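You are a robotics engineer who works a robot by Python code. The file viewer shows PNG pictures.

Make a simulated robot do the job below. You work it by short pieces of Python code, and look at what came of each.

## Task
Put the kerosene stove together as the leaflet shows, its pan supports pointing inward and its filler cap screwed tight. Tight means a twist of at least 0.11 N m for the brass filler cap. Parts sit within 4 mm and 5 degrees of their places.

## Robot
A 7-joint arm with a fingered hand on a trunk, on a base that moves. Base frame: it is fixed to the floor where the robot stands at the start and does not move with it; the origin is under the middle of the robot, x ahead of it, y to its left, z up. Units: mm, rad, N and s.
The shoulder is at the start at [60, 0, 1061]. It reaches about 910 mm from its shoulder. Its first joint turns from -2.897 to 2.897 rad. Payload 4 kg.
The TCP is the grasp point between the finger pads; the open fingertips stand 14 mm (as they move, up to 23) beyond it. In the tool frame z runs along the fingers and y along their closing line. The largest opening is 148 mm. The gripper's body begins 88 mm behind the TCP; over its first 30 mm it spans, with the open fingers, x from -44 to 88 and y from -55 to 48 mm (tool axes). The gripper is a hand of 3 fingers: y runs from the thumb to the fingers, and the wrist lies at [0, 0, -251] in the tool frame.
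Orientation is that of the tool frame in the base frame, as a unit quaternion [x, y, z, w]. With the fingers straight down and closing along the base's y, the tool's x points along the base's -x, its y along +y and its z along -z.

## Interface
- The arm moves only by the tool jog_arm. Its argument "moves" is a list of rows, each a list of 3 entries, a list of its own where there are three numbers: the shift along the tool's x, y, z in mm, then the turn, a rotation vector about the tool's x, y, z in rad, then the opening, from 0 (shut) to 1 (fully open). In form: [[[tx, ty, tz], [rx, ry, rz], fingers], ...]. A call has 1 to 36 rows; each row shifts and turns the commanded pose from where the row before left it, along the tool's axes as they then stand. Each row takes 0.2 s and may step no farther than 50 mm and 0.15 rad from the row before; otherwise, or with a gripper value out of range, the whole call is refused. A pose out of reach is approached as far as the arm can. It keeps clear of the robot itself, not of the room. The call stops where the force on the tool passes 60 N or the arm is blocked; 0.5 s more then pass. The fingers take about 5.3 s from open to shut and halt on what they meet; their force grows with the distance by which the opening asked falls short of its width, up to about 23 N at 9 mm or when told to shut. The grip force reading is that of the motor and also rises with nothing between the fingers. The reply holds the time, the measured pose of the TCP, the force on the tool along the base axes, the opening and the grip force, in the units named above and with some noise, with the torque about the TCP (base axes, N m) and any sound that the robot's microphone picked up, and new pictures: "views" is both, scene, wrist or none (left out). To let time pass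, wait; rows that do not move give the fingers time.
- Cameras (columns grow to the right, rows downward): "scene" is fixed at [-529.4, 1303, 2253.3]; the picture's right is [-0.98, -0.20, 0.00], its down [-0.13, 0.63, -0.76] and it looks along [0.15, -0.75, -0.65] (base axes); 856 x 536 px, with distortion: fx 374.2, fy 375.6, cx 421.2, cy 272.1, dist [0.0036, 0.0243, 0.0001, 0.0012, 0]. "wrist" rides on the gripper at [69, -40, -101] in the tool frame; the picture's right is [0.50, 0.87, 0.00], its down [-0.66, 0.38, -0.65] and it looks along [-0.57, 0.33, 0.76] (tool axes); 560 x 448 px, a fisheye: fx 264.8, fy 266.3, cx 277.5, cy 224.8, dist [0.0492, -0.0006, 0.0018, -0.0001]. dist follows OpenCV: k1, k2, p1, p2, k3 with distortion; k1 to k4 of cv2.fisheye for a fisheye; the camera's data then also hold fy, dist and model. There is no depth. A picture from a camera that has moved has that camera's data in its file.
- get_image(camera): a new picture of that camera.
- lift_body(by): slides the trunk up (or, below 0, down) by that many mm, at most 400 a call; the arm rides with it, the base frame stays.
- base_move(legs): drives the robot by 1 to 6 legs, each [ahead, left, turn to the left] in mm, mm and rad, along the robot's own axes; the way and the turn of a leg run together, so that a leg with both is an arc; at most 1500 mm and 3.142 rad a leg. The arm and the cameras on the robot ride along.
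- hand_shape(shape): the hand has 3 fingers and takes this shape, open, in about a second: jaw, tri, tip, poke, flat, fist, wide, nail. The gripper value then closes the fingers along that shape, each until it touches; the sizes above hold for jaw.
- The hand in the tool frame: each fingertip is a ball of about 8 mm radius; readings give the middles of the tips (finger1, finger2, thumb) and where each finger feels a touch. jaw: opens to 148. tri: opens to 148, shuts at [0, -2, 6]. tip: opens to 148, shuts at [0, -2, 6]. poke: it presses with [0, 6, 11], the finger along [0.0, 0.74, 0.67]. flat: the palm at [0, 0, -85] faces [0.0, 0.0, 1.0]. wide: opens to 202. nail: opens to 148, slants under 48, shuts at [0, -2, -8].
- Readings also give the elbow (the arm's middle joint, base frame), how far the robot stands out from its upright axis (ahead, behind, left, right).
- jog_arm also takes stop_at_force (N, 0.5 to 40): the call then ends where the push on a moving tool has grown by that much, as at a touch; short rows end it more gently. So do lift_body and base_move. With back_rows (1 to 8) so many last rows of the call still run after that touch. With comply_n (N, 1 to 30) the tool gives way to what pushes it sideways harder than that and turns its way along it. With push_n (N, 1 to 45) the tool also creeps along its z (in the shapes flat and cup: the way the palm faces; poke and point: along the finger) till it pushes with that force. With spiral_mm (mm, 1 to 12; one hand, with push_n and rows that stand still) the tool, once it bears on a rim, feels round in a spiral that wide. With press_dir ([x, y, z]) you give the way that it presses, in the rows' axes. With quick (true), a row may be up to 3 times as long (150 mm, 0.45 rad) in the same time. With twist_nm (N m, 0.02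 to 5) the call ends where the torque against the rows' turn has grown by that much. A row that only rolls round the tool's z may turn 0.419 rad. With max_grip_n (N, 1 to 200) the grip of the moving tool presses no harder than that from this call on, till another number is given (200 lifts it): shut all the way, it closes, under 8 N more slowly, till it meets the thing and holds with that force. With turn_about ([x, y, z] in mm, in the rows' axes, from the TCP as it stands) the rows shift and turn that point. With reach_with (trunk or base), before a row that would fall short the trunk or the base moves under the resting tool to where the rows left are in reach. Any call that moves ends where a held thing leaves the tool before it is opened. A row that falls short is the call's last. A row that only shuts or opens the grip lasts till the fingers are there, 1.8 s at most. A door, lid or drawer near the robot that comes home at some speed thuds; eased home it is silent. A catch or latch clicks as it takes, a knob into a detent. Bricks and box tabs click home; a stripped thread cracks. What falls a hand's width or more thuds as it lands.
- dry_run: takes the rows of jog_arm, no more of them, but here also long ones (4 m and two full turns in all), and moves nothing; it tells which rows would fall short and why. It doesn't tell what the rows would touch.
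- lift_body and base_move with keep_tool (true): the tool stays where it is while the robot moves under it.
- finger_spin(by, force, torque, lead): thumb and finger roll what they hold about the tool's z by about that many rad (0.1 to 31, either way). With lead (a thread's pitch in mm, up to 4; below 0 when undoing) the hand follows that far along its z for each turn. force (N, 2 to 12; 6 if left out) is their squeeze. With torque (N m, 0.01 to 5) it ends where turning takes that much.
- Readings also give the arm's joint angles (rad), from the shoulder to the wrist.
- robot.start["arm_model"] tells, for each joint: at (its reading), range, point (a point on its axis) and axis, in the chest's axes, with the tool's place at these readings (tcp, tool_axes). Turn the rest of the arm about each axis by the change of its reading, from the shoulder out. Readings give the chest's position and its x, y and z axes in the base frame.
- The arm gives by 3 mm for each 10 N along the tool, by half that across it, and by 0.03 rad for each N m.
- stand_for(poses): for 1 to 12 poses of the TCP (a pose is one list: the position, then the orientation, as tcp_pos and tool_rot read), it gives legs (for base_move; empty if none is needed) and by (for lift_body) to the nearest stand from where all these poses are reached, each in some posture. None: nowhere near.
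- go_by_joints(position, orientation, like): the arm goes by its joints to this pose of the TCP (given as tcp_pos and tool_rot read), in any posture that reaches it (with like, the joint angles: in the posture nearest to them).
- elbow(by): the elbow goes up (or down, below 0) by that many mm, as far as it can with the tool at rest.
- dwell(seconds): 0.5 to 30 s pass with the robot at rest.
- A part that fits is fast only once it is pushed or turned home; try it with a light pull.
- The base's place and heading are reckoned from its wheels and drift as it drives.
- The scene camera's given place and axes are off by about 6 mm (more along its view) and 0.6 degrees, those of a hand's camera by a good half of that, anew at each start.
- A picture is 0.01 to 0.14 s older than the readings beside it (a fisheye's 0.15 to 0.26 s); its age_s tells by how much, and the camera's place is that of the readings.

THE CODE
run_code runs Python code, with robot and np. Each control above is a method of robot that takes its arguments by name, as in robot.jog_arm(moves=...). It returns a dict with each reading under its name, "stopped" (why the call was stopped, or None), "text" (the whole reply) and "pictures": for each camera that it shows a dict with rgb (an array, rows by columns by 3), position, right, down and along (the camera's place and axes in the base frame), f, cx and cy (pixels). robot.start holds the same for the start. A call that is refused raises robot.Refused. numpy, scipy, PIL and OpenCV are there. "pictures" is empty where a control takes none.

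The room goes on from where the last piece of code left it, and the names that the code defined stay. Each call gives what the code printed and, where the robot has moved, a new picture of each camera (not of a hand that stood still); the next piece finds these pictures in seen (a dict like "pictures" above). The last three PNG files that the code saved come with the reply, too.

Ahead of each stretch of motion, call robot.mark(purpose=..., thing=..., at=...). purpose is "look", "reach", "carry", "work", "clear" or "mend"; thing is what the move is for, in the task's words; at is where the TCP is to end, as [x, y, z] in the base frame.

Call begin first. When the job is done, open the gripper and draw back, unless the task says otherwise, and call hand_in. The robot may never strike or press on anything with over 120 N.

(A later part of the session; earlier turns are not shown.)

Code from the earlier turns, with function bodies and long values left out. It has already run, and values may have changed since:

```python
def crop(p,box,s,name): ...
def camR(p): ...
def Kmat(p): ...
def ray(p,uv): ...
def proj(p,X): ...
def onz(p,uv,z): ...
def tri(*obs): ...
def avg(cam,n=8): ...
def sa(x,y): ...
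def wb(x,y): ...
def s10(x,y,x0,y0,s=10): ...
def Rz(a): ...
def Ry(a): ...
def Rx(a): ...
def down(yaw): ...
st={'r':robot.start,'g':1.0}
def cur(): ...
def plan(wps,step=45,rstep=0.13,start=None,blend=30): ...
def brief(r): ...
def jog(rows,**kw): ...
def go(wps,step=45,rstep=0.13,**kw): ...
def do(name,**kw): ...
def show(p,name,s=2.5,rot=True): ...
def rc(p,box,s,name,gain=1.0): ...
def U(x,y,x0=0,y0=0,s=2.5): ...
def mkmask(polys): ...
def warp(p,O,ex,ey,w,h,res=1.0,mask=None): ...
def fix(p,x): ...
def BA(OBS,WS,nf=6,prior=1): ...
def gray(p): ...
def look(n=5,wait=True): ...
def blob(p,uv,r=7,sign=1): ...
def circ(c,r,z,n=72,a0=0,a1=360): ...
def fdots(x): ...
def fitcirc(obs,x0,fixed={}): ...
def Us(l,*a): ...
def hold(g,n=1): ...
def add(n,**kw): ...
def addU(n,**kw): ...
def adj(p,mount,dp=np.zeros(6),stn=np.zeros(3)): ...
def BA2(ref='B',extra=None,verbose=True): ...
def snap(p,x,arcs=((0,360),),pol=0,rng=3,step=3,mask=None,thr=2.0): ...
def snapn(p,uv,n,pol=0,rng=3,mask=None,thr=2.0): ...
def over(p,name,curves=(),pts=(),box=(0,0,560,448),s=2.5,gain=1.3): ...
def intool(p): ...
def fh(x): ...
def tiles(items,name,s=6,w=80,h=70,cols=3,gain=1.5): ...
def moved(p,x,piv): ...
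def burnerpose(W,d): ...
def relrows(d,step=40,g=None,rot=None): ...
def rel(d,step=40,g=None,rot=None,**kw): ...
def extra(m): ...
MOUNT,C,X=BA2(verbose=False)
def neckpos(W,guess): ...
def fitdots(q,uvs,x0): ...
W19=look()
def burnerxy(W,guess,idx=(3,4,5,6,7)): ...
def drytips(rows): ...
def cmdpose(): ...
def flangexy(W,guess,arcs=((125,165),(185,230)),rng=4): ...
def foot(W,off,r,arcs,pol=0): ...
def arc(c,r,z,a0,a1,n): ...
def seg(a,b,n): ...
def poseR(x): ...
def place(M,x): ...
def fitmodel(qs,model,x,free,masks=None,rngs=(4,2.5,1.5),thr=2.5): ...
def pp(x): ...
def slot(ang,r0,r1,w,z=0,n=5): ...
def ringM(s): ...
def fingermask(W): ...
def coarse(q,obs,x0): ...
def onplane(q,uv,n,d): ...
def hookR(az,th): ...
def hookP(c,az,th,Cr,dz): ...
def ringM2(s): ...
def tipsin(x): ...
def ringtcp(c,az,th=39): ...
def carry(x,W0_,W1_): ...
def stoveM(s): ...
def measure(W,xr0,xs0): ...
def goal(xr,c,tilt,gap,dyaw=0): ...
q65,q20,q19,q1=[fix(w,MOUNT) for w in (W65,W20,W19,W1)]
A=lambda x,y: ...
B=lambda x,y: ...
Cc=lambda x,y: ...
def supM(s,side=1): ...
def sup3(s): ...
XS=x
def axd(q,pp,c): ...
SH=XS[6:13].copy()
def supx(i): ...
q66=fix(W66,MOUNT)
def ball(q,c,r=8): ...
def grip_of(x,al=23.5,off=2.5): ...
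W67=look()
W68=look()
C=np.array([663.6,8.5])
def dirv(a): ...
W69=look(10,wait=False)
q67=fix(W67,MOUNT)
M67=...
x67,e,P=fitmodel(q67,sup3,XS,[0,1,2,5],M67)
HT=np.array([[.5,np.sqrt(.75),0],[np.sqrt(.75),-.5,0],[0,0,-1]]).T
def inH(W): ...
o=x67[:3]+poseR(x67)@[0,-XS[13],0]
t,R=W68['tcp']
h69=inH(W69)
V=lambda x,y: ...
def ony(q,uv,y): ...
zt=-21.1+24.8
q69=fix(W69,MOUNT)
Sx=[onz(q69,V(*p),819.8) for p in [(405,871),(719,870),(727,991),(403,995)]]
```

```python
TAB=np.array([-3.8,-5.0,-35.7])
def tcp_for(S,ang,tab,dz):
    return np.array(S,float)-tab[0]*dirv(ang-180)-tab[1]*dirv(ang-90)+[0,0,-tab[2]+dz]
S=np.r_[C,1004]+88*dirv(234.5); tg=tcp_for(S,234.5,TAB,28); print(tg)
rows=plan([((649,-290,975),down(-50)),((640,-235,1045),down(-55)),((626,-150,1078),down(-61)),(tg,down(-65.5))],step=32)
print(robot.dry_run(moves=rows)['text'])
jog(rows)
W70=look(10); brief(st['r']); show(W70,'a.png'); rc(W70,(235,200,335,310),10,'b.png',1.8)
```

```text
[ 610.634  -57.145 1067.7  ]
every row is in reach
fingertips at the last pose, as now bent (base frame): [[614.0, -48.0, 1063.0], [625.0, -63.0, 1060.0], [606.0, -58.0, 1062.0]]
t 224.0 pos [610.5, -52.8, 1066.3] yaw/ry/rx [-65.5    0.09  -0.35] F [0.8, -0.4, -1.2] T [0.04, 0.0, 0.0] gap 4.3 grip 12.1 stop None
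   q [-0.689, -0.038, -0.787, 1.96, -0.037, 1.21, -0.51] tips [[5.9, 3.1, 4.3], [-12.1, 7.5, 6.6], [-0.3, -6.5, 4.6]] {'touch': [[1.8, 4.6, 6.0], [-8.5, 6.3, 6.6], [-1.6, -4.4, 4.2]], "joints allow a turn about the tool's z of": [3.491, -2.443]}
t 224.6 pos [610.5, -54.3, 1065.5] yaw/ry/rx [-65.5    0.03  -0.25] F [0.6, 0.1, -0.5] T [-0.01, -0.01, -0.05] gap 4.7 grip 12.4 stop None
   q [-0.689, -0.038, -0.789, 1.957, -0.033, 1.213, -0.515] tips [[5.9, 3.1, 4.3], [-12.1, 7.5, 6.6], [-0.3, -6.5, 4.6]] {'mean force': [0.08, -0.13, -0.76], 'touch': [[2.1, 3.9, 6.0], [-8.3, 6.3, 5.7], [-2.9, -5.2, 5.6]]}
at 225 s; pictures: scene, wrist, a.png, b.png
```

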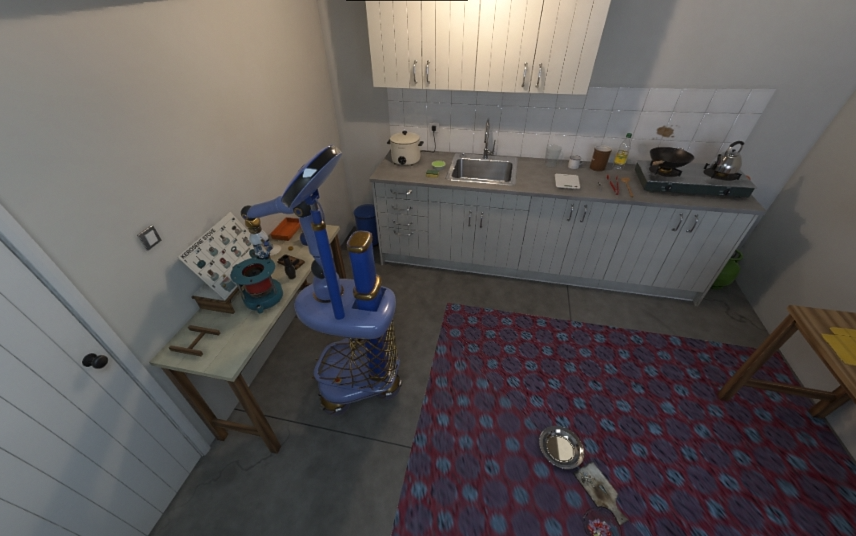

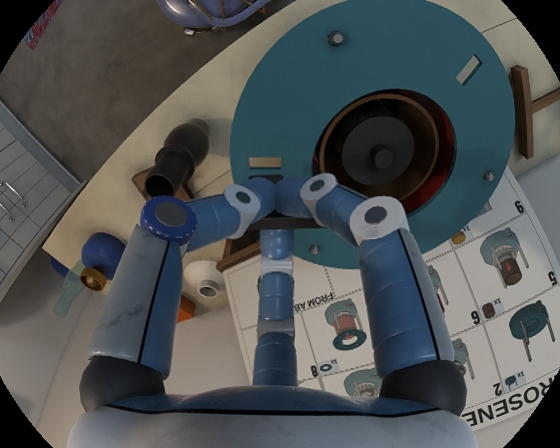

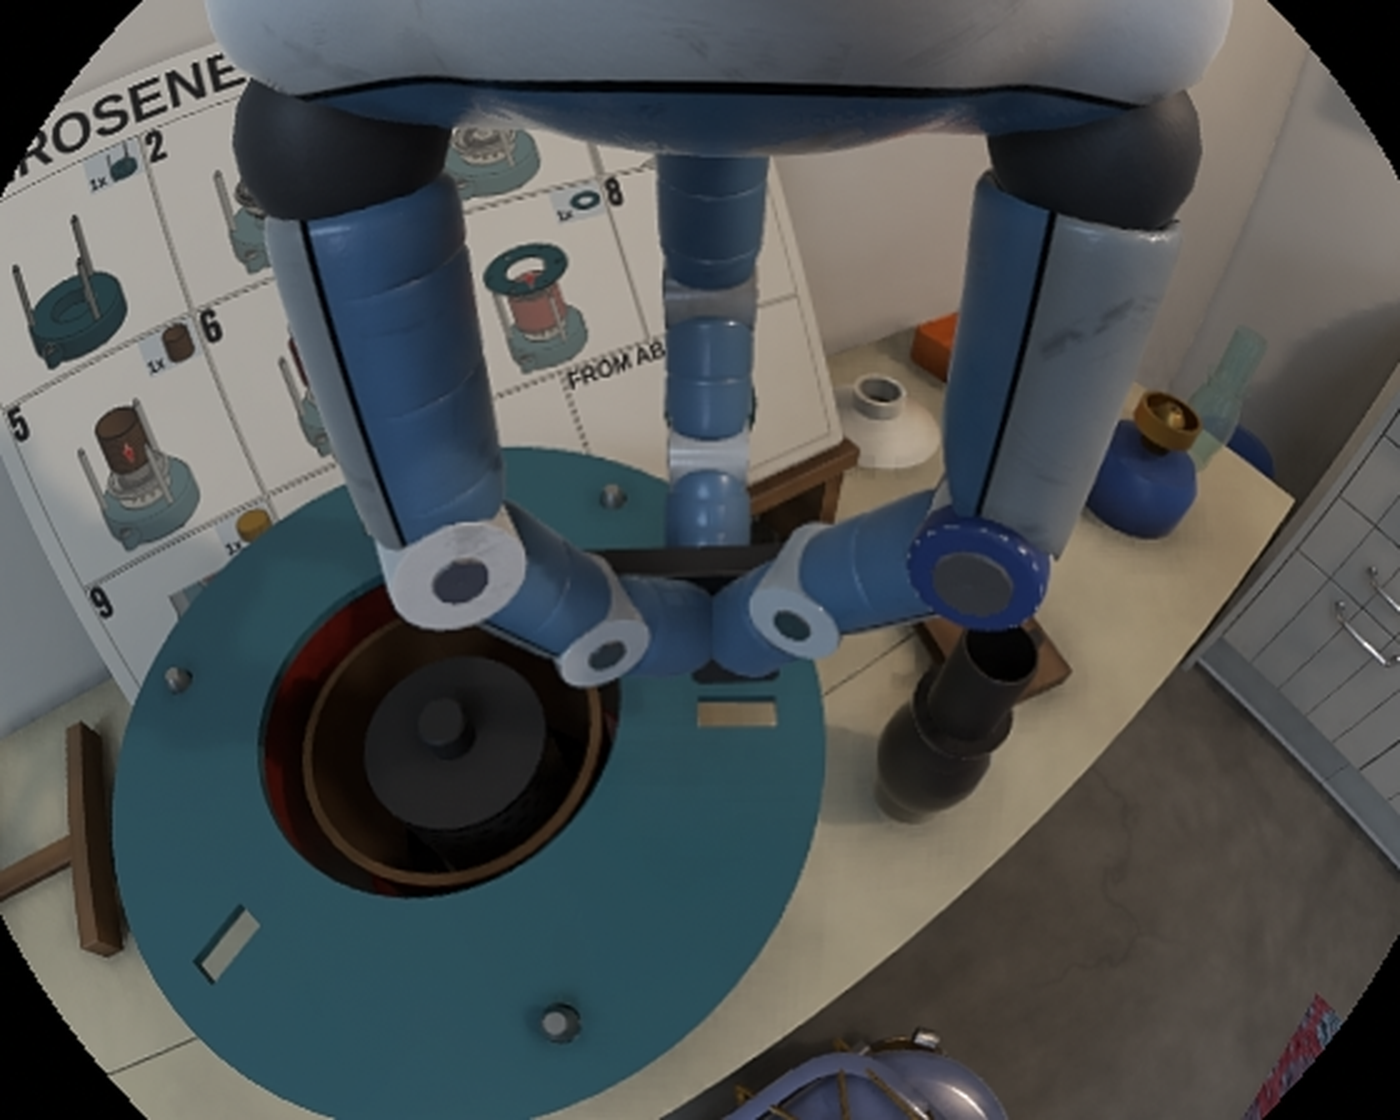

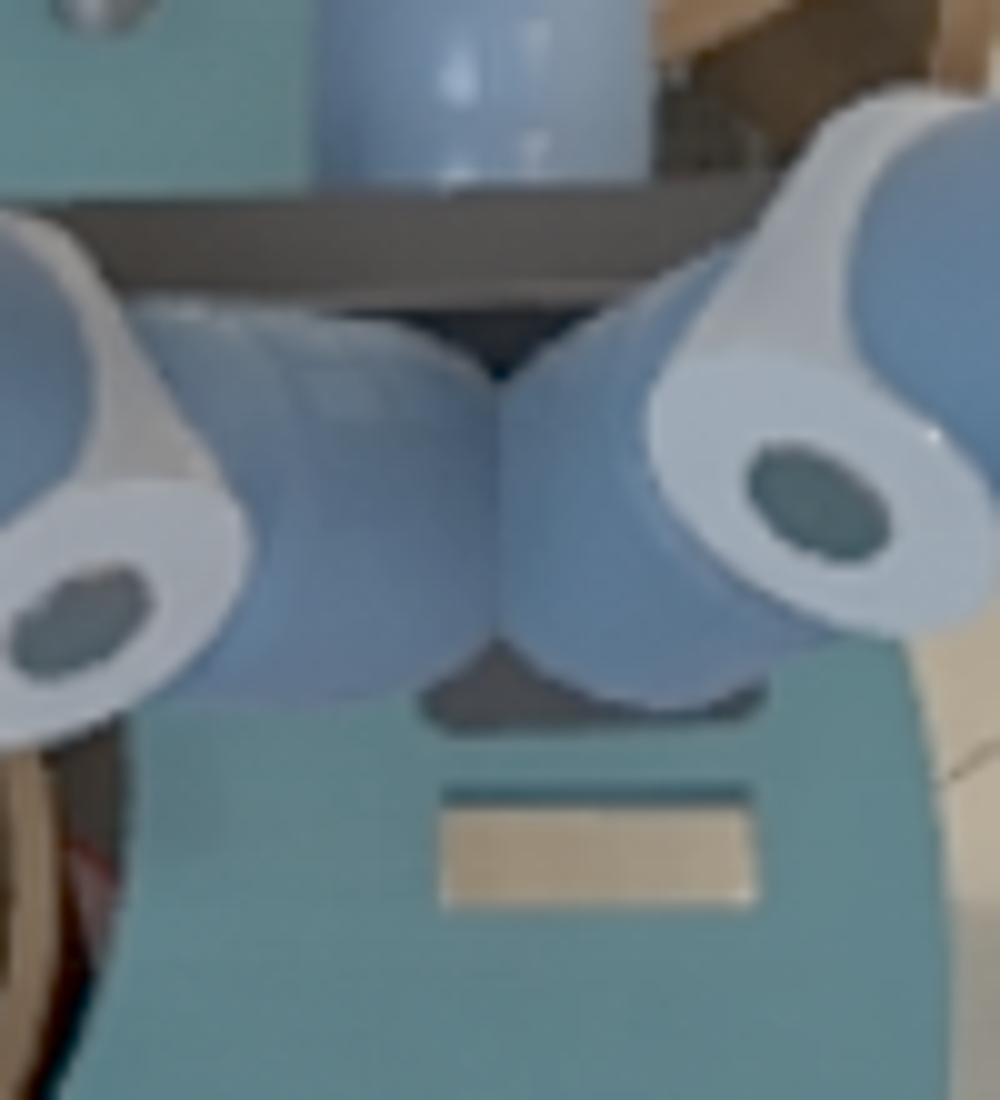

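```python
MS=mkmask([[(200,0),(240,200),(385,610),(440,640),(555,680),(590,700),(690,690),(790,690),(850,650),(930,625),(990,645),(1070,590),(1190,230),(1240,0),(980,150),(930,490),(790,530),(760,535),(770,150),(655,150),(660,540),(590,540),(510,490),(460,150)],[(200,0),(1240,0),(1240,170),(200,170)]])
def ringS(s):
    ro,ri,r0,r1,w=s
    return np.vstack([arc((0,0),ro,0,0,357,120),arc((0,0),ri,0,0,354,60)]+[slot(a,r0,r1,w,0,8) for a in (0,120,240)])
def fitring(W,x,mask=MS,free=(0,1,2,3,4,5)):
    q=fix(W,MOUNT); x,e,P=fitmodel(q,ringS,x,free,mask,(6,3,1.5)); print('ring',x[:3].round(1),np.degrees(x[3:6]).round(2),x[6:].round(1),round(e,2)); return x
XR=fitring(W70,[663.6,8.5,1004,0,0,np.radians(114.5),111.5,55.6,77.5,98,8.8],free=(0,1,3,4,5,6,7,8,9,10))
over(fix(W70,MOUNT),'a.png',[place(ringS(XR[6:]),XR)[0]])
def relslot(W,cs,zr=1004):
    q=fix(W,MOUNT); t,R=W['tcp']; P=np.array([HT.T@R.T@(onz(q,V(*p),zr)-t) for p in cs]); return P
def tabpts(W,cs,z=-35.5):
    h=inH(W); return np.array([onz(h,V(*p),z) for p in cs])
P=relslot(W70,[(440,788),(752,786),(758,908),(441,910)]); print(P.round(1),P.mean(0).round(1))
P=tabpts(W70,[(445,738),(745,722)]); print(P.round(1),P.mean(0).round(1))
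print(tabpts(W70,[(80,204),(330,195),(640,183),(770,177)],3.7).round(1))
```

```text
ring [ 664.7    9.4 1004. ] [  0.34  -0.57 114.79] [112.1  55.6  77.3  97.4   7.2] 0.29
[[  6.1 -12.  -61.5]
 [-15.6 -12.1 -61.6]
 [-15.5  -2.7 -61.6]
 [  5.9  -2.7 -61.5]] [ -4.8  -7.4 -61.5]
[[  5.5  -1.2 -35.5]
 [-12.3  -2.2 -35.5]] [ -3.4  -1.7 -35.5]
[[ 23.1  -8.5   3.7]
 [ 10.9  -9.1   3.7]
 [ -4.4  -9.9   3.7]
 [-10.8 -10.3   3.7]]
at 225 s; pictures: a.png
```

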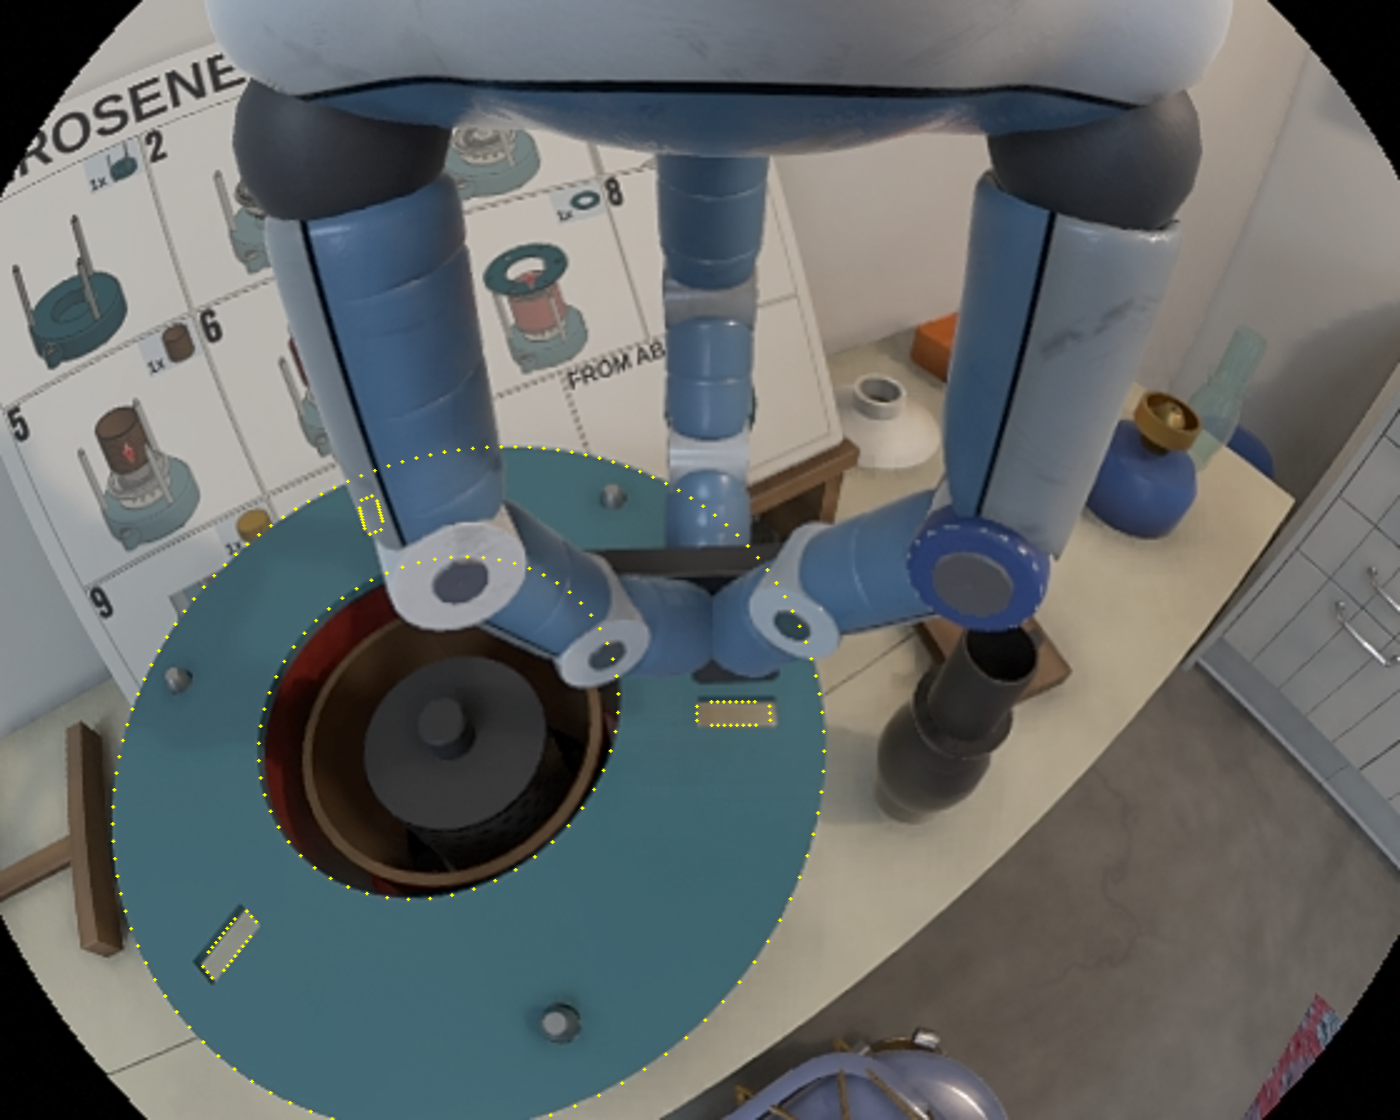

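```python
def relH(d,dyaw=0,step=8,**kw):
    p,R=cur(); Hm=R@HT; v=Hm[:,0]*d[0]+Hm[:,1]*d[1]; v[2]=d[2]
    rows=plan([(p+v,Rz(dyaw)@R)],step=step); return jog(rows,**kw)
relH([-1.2,-2.2,-22],-2.5,stop_at_force=6)
W71=look(10); brief(st['r']); rc(W71,(235,200,335,310),10,'b.png',1.8)
XR[6:]=[112.1,55.6,77.3,97.4,7.2]
def ringO(s): return ringS(s)
def slotH(W,x,k):
    t,R=W['tcp']; c=x[:3]+poseR(x)@(87.9*dirv(120*k)); return HT.T@R.T@(c-t)
print('prev',slotH(W70,XR,1))
x=fitring(W71,XR,free=(0,1,2,5)); print(slotH(W71,x,1))
```

```text
t 225.9 pos [613.5, -56.8, 1045.3] yaw/ry/rx [-68.4    0.22  -0.13] F [-0.1, 0.4, -1.0] T [0.01, -0.02, 0.0] gap 4.4 grip 12.0 stop None
   q [-0.672, 0.003, -0.798, 1.997, -0.002, 1.148, -0.504] tips [[5.9, 3.1, 4.3], [-12.1, 7.5, 6.6], [-0.3, -6.5, 4.6]] {'touch': [[1.9, 4.5, 6.1], [-7.4, 5.9, 6.1], [-2.0, -4.4, 4.5]], "joints allow a turn about the tool's z of": [3.491, -2.443]}
t 226.4 pos [613.5, -56.9, 1045.3] yaw/ry/rx [-68.4    0.22  -0.13] F [0.1, 0.2, -1.7] T [-0.01, -0.01, 0.02] gap 4.4 grip 12.3 stop None
   q [-0.672, 0.002, -0.798, 1.997, -0.002, 1.147, -0.504] tips [[5.9, 3.1, 4.3], [-12.1, 7.5, 6.6], [-0.3, -6.5, 4.6]] {'mean force': [-0.08, 0.11, -0.66], 'touch': [[1.8, 4.0, 5.2], [-8.5, 4.4, 5.8], [-2.6, -3.9, 6.4]]}
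prev [ -4.362  -7.417 -62.456]
ring [ 663.5    8.1 1004.1] [  0.34  -0.57 114.94] [112.1  55.6  77.3  97.4   7.2] 0.28
[ -5.54   -4.014 -42.109]
at 226 s; pictures: scene, wrist, b.png
```

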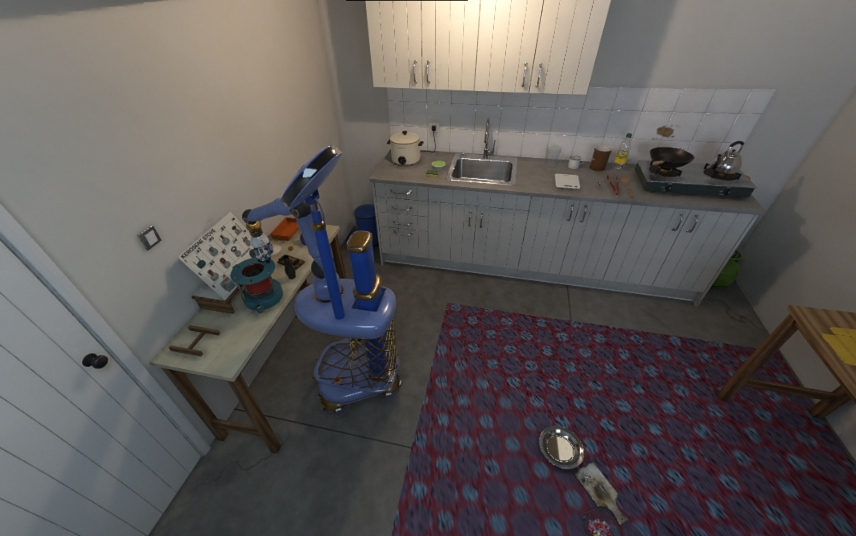

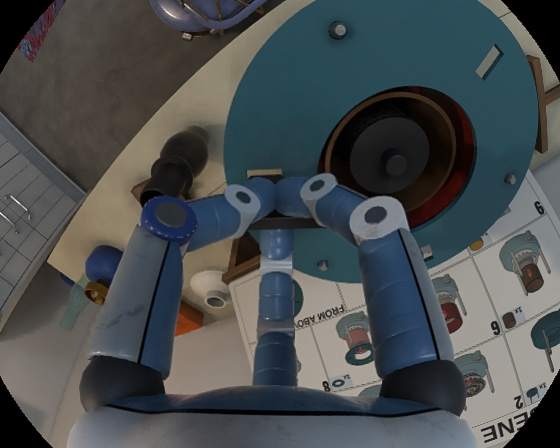

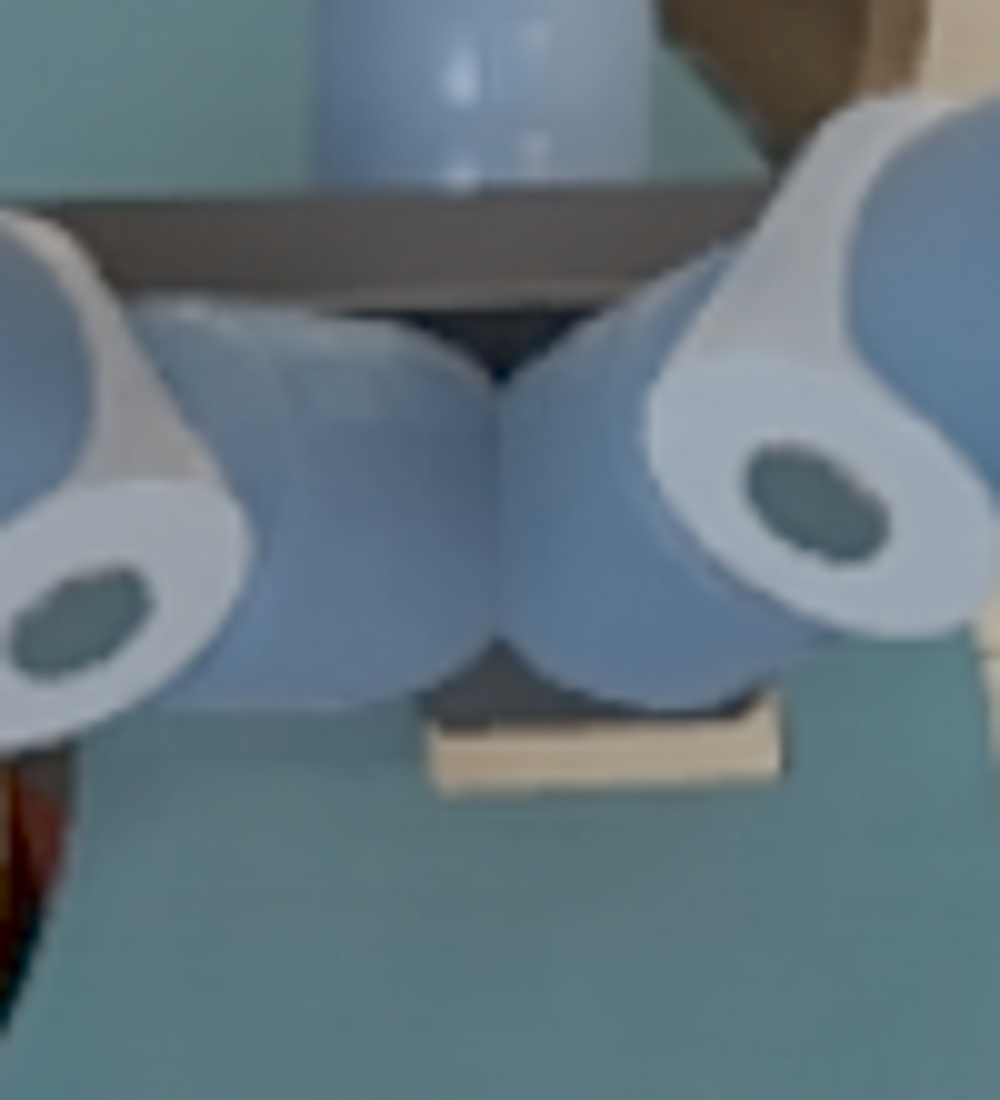

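```python
P=relslot(W71,[(428,798),(788,776)],1003.6); print(P.round(1),P.mean(0).round(1))
Q=tabpts(W71,[(445,736),(745,720)]); print(Q.mean(0).round(1))
d=P.mean(0)-Q.mean(0)-[0,1.1,0]; print(d)
p,R=cur(); Hm=R@HT; v=Hm[:,0]*d[0]+Hm[:,1]*d[1]; v[2]=-2
rows=plan([(p+v,None)],step=4)+plan([(p+v+[0,0,-9],None)],step=2.5,start=(p+v,R))
jog(rows,stop_at_force=5)
W72=look(10); brief(st['r']); rc(W72,(235,200,335,310),10,'b.png',1.8)
x=fitring(W72,XR,free=(0,1,2,5)); print(slotH(W72,x,1))
```

```text
[[  4.9   1.7 -41.7]
 [-16.8   0.2 -41.8]] [ -6.    0.9 -41.7]
[ -4.9   0.4 -35.5]
[-1.047 -0.568 -6.227]
t 227.9 pos [613.2, -57.7, 1034.2] yaw/ry/rx [-68.4    0.22  -0.13] F [-0.2, -0.4, -1.1] T [-0.01, 0.02, -0.02] gap 4.5 grip 12.2 stop None
   q [-0.663, 0.019, -0.801, 2.016, 0.012, 1.117, -0.522] tips [[5.9, 3.1, 4.3], [-12.1, 7.5, 6.6], [-0.3, -6.5, 4.6]] {'touch': [[1.9, 4.8, 7.1], [-7.9, 5.2, 5.4], [-1.9, -3.8, 4.8]], "joints allow a turn about the tool's z of": [3.491, -2.443]}
t 228.4 pos [613.2, -57.7, 1034.2] yaw/ry/rx [-68.4    0.22  -0.13] F [0.2, -1.1, -1.2] T [0.02, 0.01, -0.03] gap 4.1 grip 11.2 stop None
   q [-0.663, 0.019, -0.801, 2.016, 0.012, 1.117, -0.522] tips [[5.9, 3.1, 4.3], [-12.1, 7.5, 6.6], [-0.3, -6.5, 4.6]] {'mean force': [-0.16, -0.44, -0.63], 'touch': [[2.3, 4.5, 6.0], [-7.8, 4.4, 5.4], [-2.4, -3.6, 4.8]]}
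ring [ 664.4    7.9 1004.5] [  0.34  -0.57 114.84] [112.1  55.6  77.3  97.4   7.2] 0.29
[ -4.397  -4.362 -30.66 ]
at 228 s; pictures: scene, wrist, b.png
```

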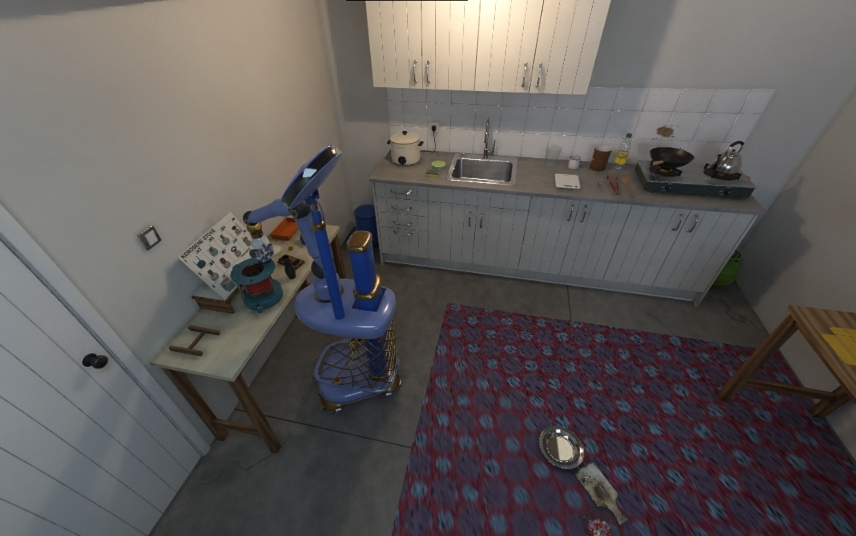

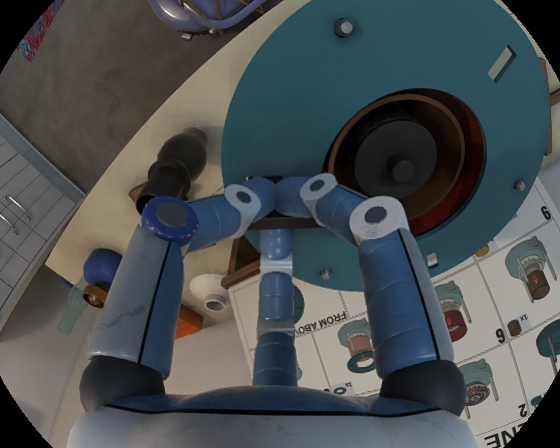

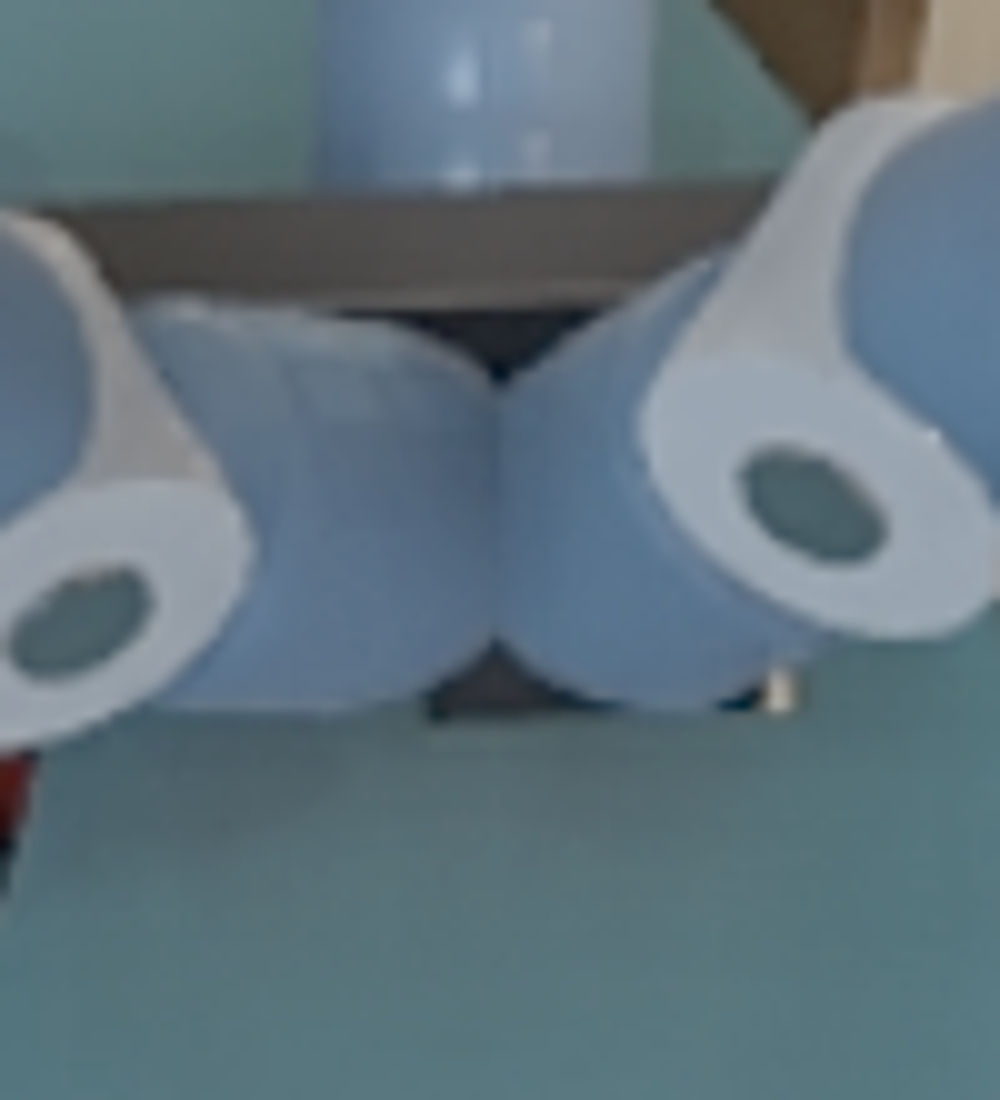

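```python
relH([-0.5,0,-13],0,step=2.2,stop_at_force=6)
W73=look(10); brief(st['r']); rc(W73,(235,200,335,310),10,'b.png',1.8)
x=fitring(W73,XR,free=(0,1,2,3,4,5)); print(slotH(W73,x,1))
```

```text
t 230.1 pos [614.4, -58.6, 1027.0] yaw/ry/rx [-68.4    0.06  -0.09] F [0.5, -0.8, 1.2] T [0.01, -0.03, 0.0] gap 4.1 grip 11.9 stop stopped in row 6: the force on the tool changed by as much as was asked; the commanded pose now lies on the row's line, as far along as the tool got
   q [-0.656, 0.028, -0.801, 2.032, 0.019, 1.093, -0.531] tips [[5.9, 3.1, 4.3], [-12.1, 7.5, 6.6], [-0.3, -6.5, 4.6]] {'touch': [[2.3, 3.8, 5.7], [-7.9, 5.1, 6.1], [-1.8, -4.1, 5.7]], "joints allow a turn about the tool's z of": [3.491, -2.443], 'stopped in row 6': "the force on the tool changed by as much as was asked; the commanded pose now lies on the row's line, as far along as the tool got"}
t 230.6 pos [614.4, -58.6, 1027.0] yaw/ry/rx [-68.4    0.06  -0.09] F [0.1, -0.5, 0.1] T [-0.02, 0.03, 0.0] gap 4.7 grip 12.0 stop None
   q [-0.656, 0.028, -0.801, 2.032, 0.019, 1.093, -0.532] tips [[5.9, 3.1, 4.3], [-12.1, 7.5, 6.6], [-0.3, -6.5, 4.6]] {'mean force': [-0.08, 0.02, 0.04], 'touch': [[1.9, 4.0, 5.9], [-8.2, 4.8, 5.9], [-2.1, -4.5, 4.9]]}
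ring [ 663.9    8.9 1002.9] [  0.29  -0.21 114.08] [112.1  55.6  77.3  97.4   7.2] 0.16
[ -4.16   -0.658 -24.687]
at 231 s; pictures: scene, wrist, b.png
```

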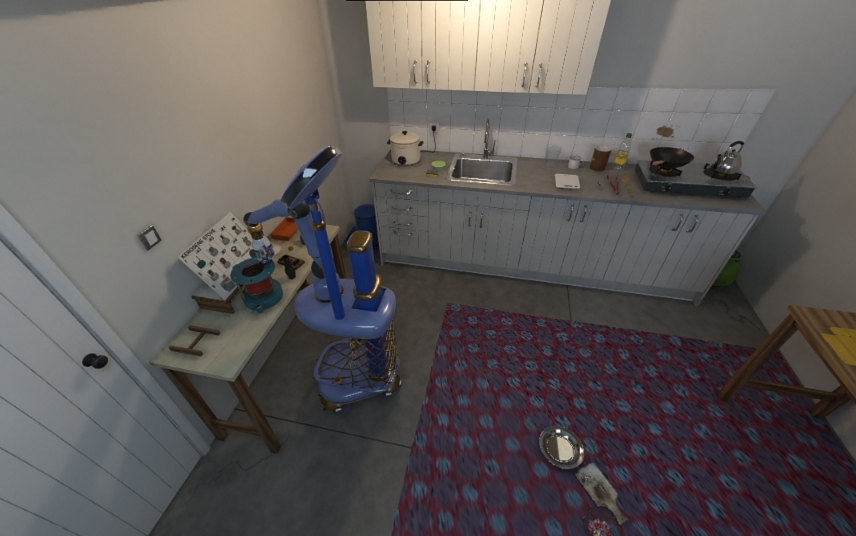

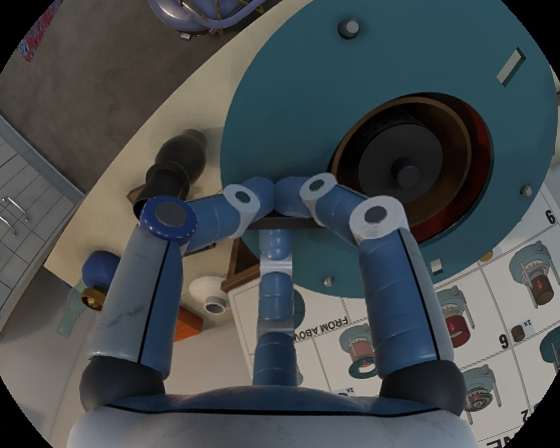

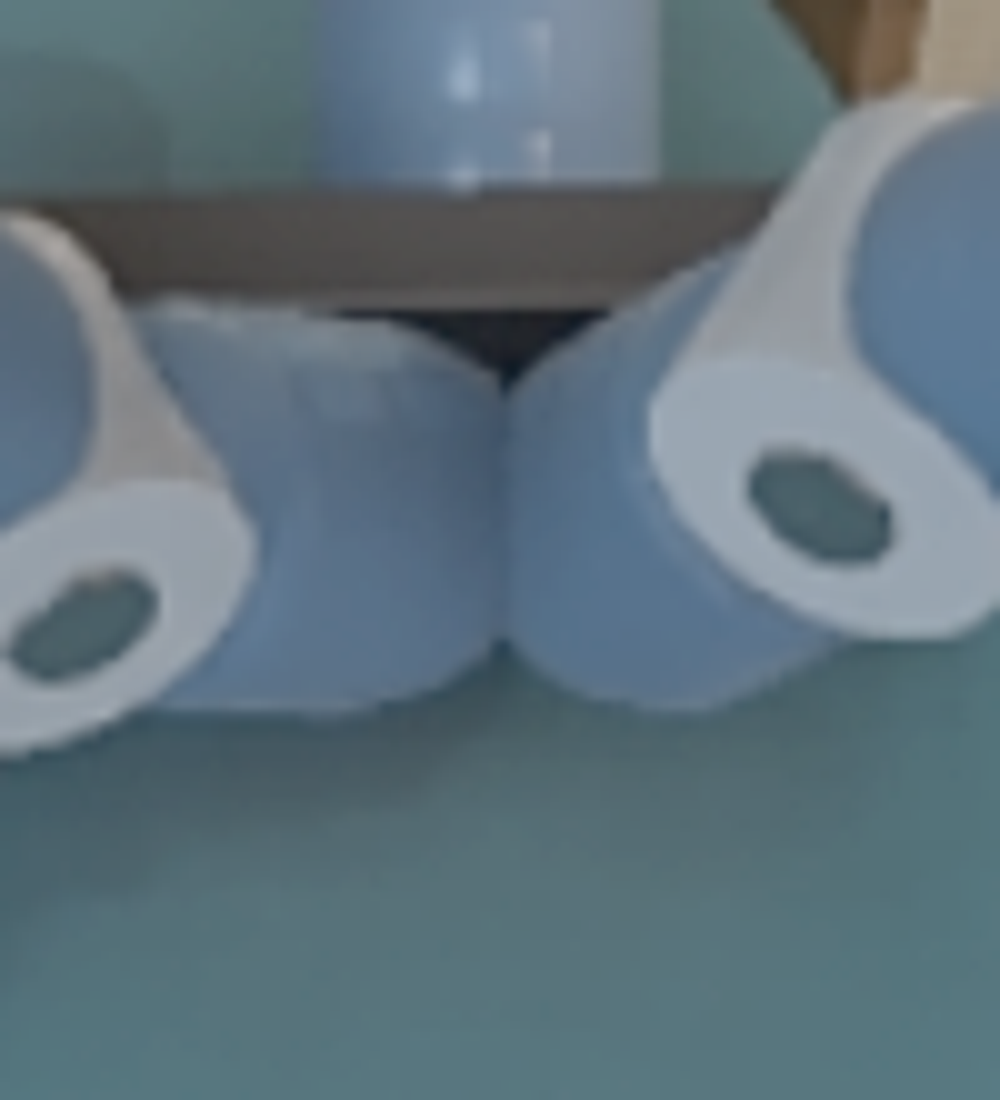

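```python
p,R=cur(); robot.mark(purpose='clear',thing='pan support 1',at=(p+[0,0,45]).round(0).tolist())
jog(hold(0.23,1))
W74=look(8); rc(W74,(170,170,390,330),5,'a.png',1.8)
rel([0,0,45],step=15)
W75=look(8); show(W75,'b.png')
```

```text
t 232.1 pos [614.4, -58.6, 1026.9] yaw/ry/rx [-68.4    0.06  -0.09] F [0.5, 0.1, 0.5] T [0.02, 0.02, 0.04] gap 33.4 grip 0.1 stop None
   q [-0.656, 0.03, -0.801, 2.032, 0.019, 1.093, -0.532] tips [[21.1, 13.0, 5.7], [-22.0, 13.0, 6.3], [0.1, -24.2, 5.8]] {'mean force': [0.15, 0.3, 0.44], "joints allow a turn about the tool's z of": [3.491, -2.443]}
t 233.6 pos [612.5, -56.8, 1071.3] yaw/ry/rx [-68.24   0.06  -0.09] F [-1.3, 0.4, 0.0] T [0.02, 0.02, 0.01] gap 33.4 grip 0.1 stop None
   q [-0.661, -0.033, -0.777, 1.937, -0.028, 1.23, -0.483] tips [[21.1, 13.0, 5.7], [-22.0, 13.0, 6.3], [0.1, -24.2, 5.8]] {"joints allow a turn about the tool's z of": [3.491, -2.443]}
at 234 s; pictures: scene, wrist, a.png, b.png
```

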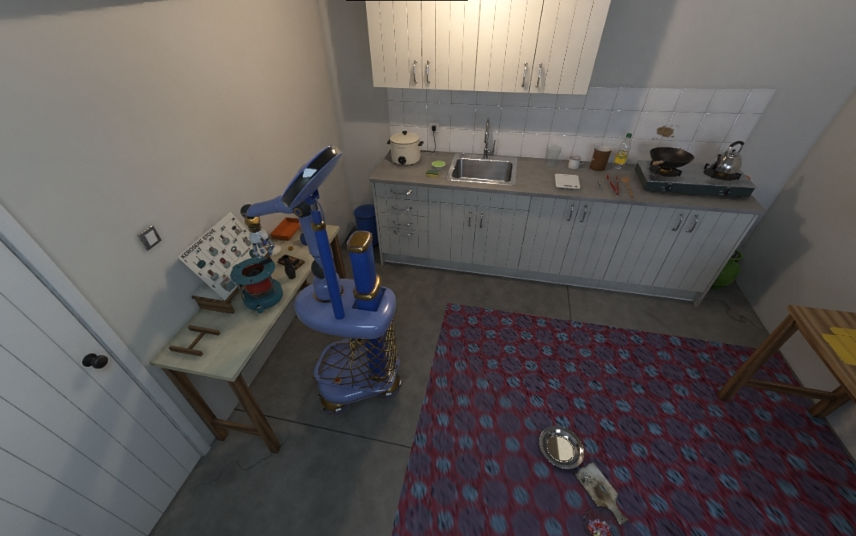

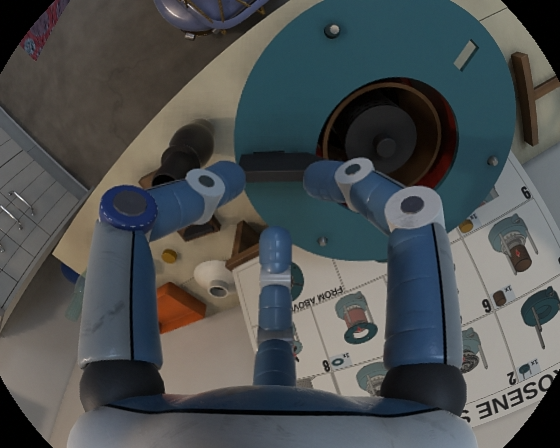

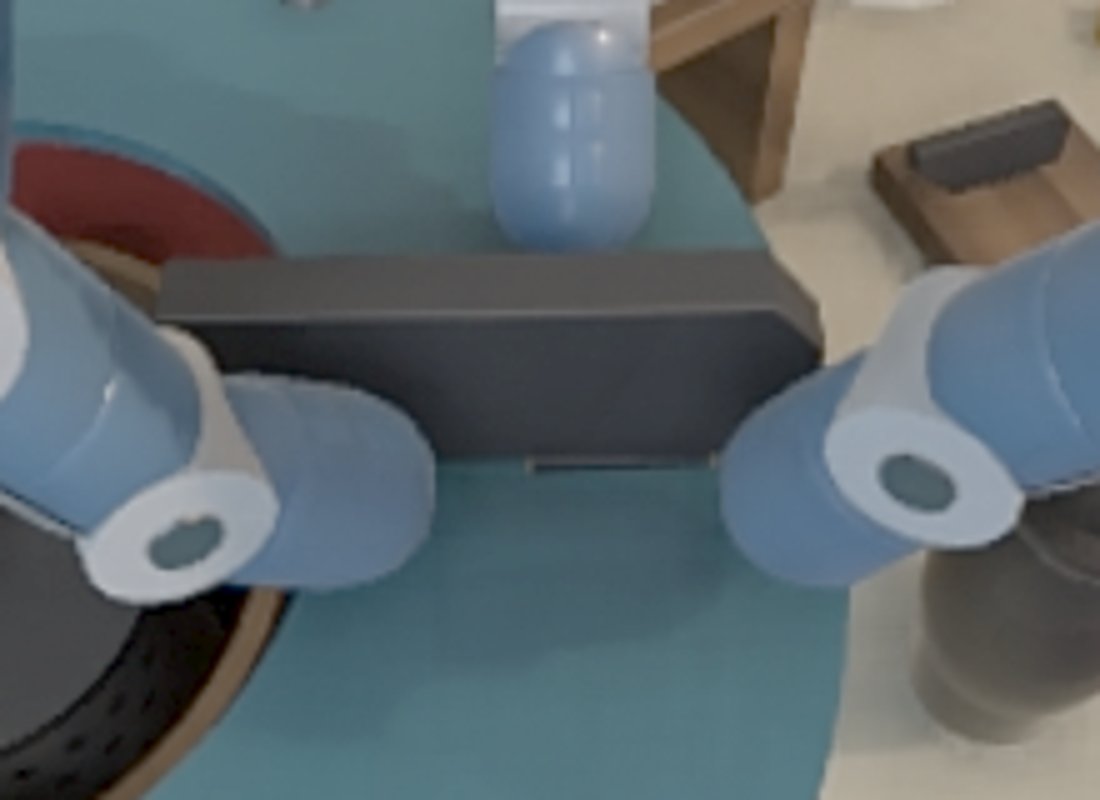

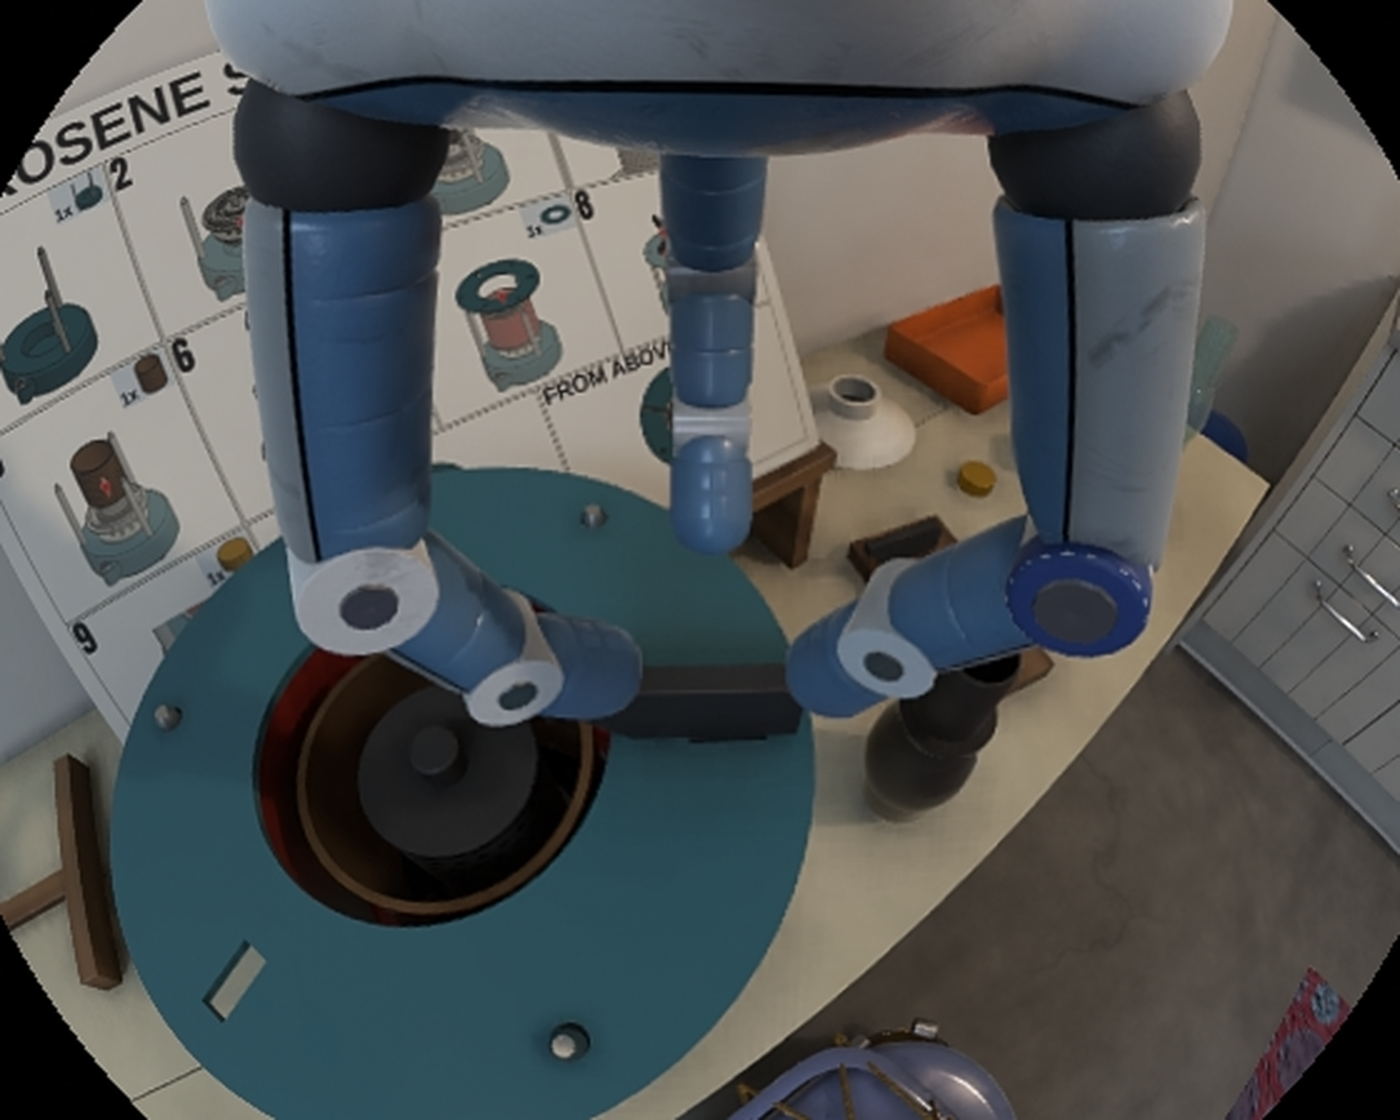

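```python
M23=mkmask([[(200,0),(235,200),(285,630),(380,665),(465,700),(480,730),(600,728),(645,700),(645,650),(600,612),(535,610),(520,590),(435,530),(455,150)],[(200,0),(1240,0),(1240,170),(200,170)],
 [(990,150),(1020,510),(930,550),(870,560),(840,600),(782,650),(782,700),(830,724),(935,695),(950,668),(1030,655),(1130,660),(1175,570),(1215,200)],[(655,150),(765,150),(760,545),(735,560),(690,560),(663,545)]])
xs=np.r_[663.9+107*dirv(234.5)[0],8.9+107*dirv(234.5)[1],1004,0,0,np.radians(54.5),SH]
for W in (W74,W75):
    q=fix(W,MOUNT); xr=fitring(W,XR,M23); x,e,P=fitmodel(q,supM,xs,[0,1,2,5],M23); print('sup',x[:3].round(1),np.degrees(x[3:6]).round(1),e, 'in ring',(poseR(xr)@Rz(120)).T@(x[:3]-xr[:3]))
    over(q,'a.png' if W is W74 else 'b.png',[place(supM(x[6:]),x)[0]],[],(170,170,390,330),5,1.8)
print(tri((q65,np.array(U(573,412))),(q66,np.array(U(512,289))),(q67,np.array(U(501,197)))))
```

```text
ring [ 663.9    8.8 1003.1] [  0.21  -0.09 114.18] [112.1  55.6  77.3  97.4   7.2] 0.17
sup [ 600.6  -77.5 1006.1] [ 0.   0.  53.3] 0.09923846643175226 in ring [107.071  -0.8     3.467]
ring [ 663.3    8.  1005.9] [  0.19  -0.12 115.7 ] [112.1  55.6  77.3  97.4   7.2] 0.19
sup [ 600.4  -78.2 1010.5] [ 0.   0.  53.8] 0.11747918857593055 in ring [106.6    -3.339   4.933]
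(array([ 757.4, -275.9,  884. ]), [array([-0.1,  0. ]), array([-0.6,  0.1]), array([ 0.8, -0.1])])
at 234 s; pictures: a.png, b.png
```

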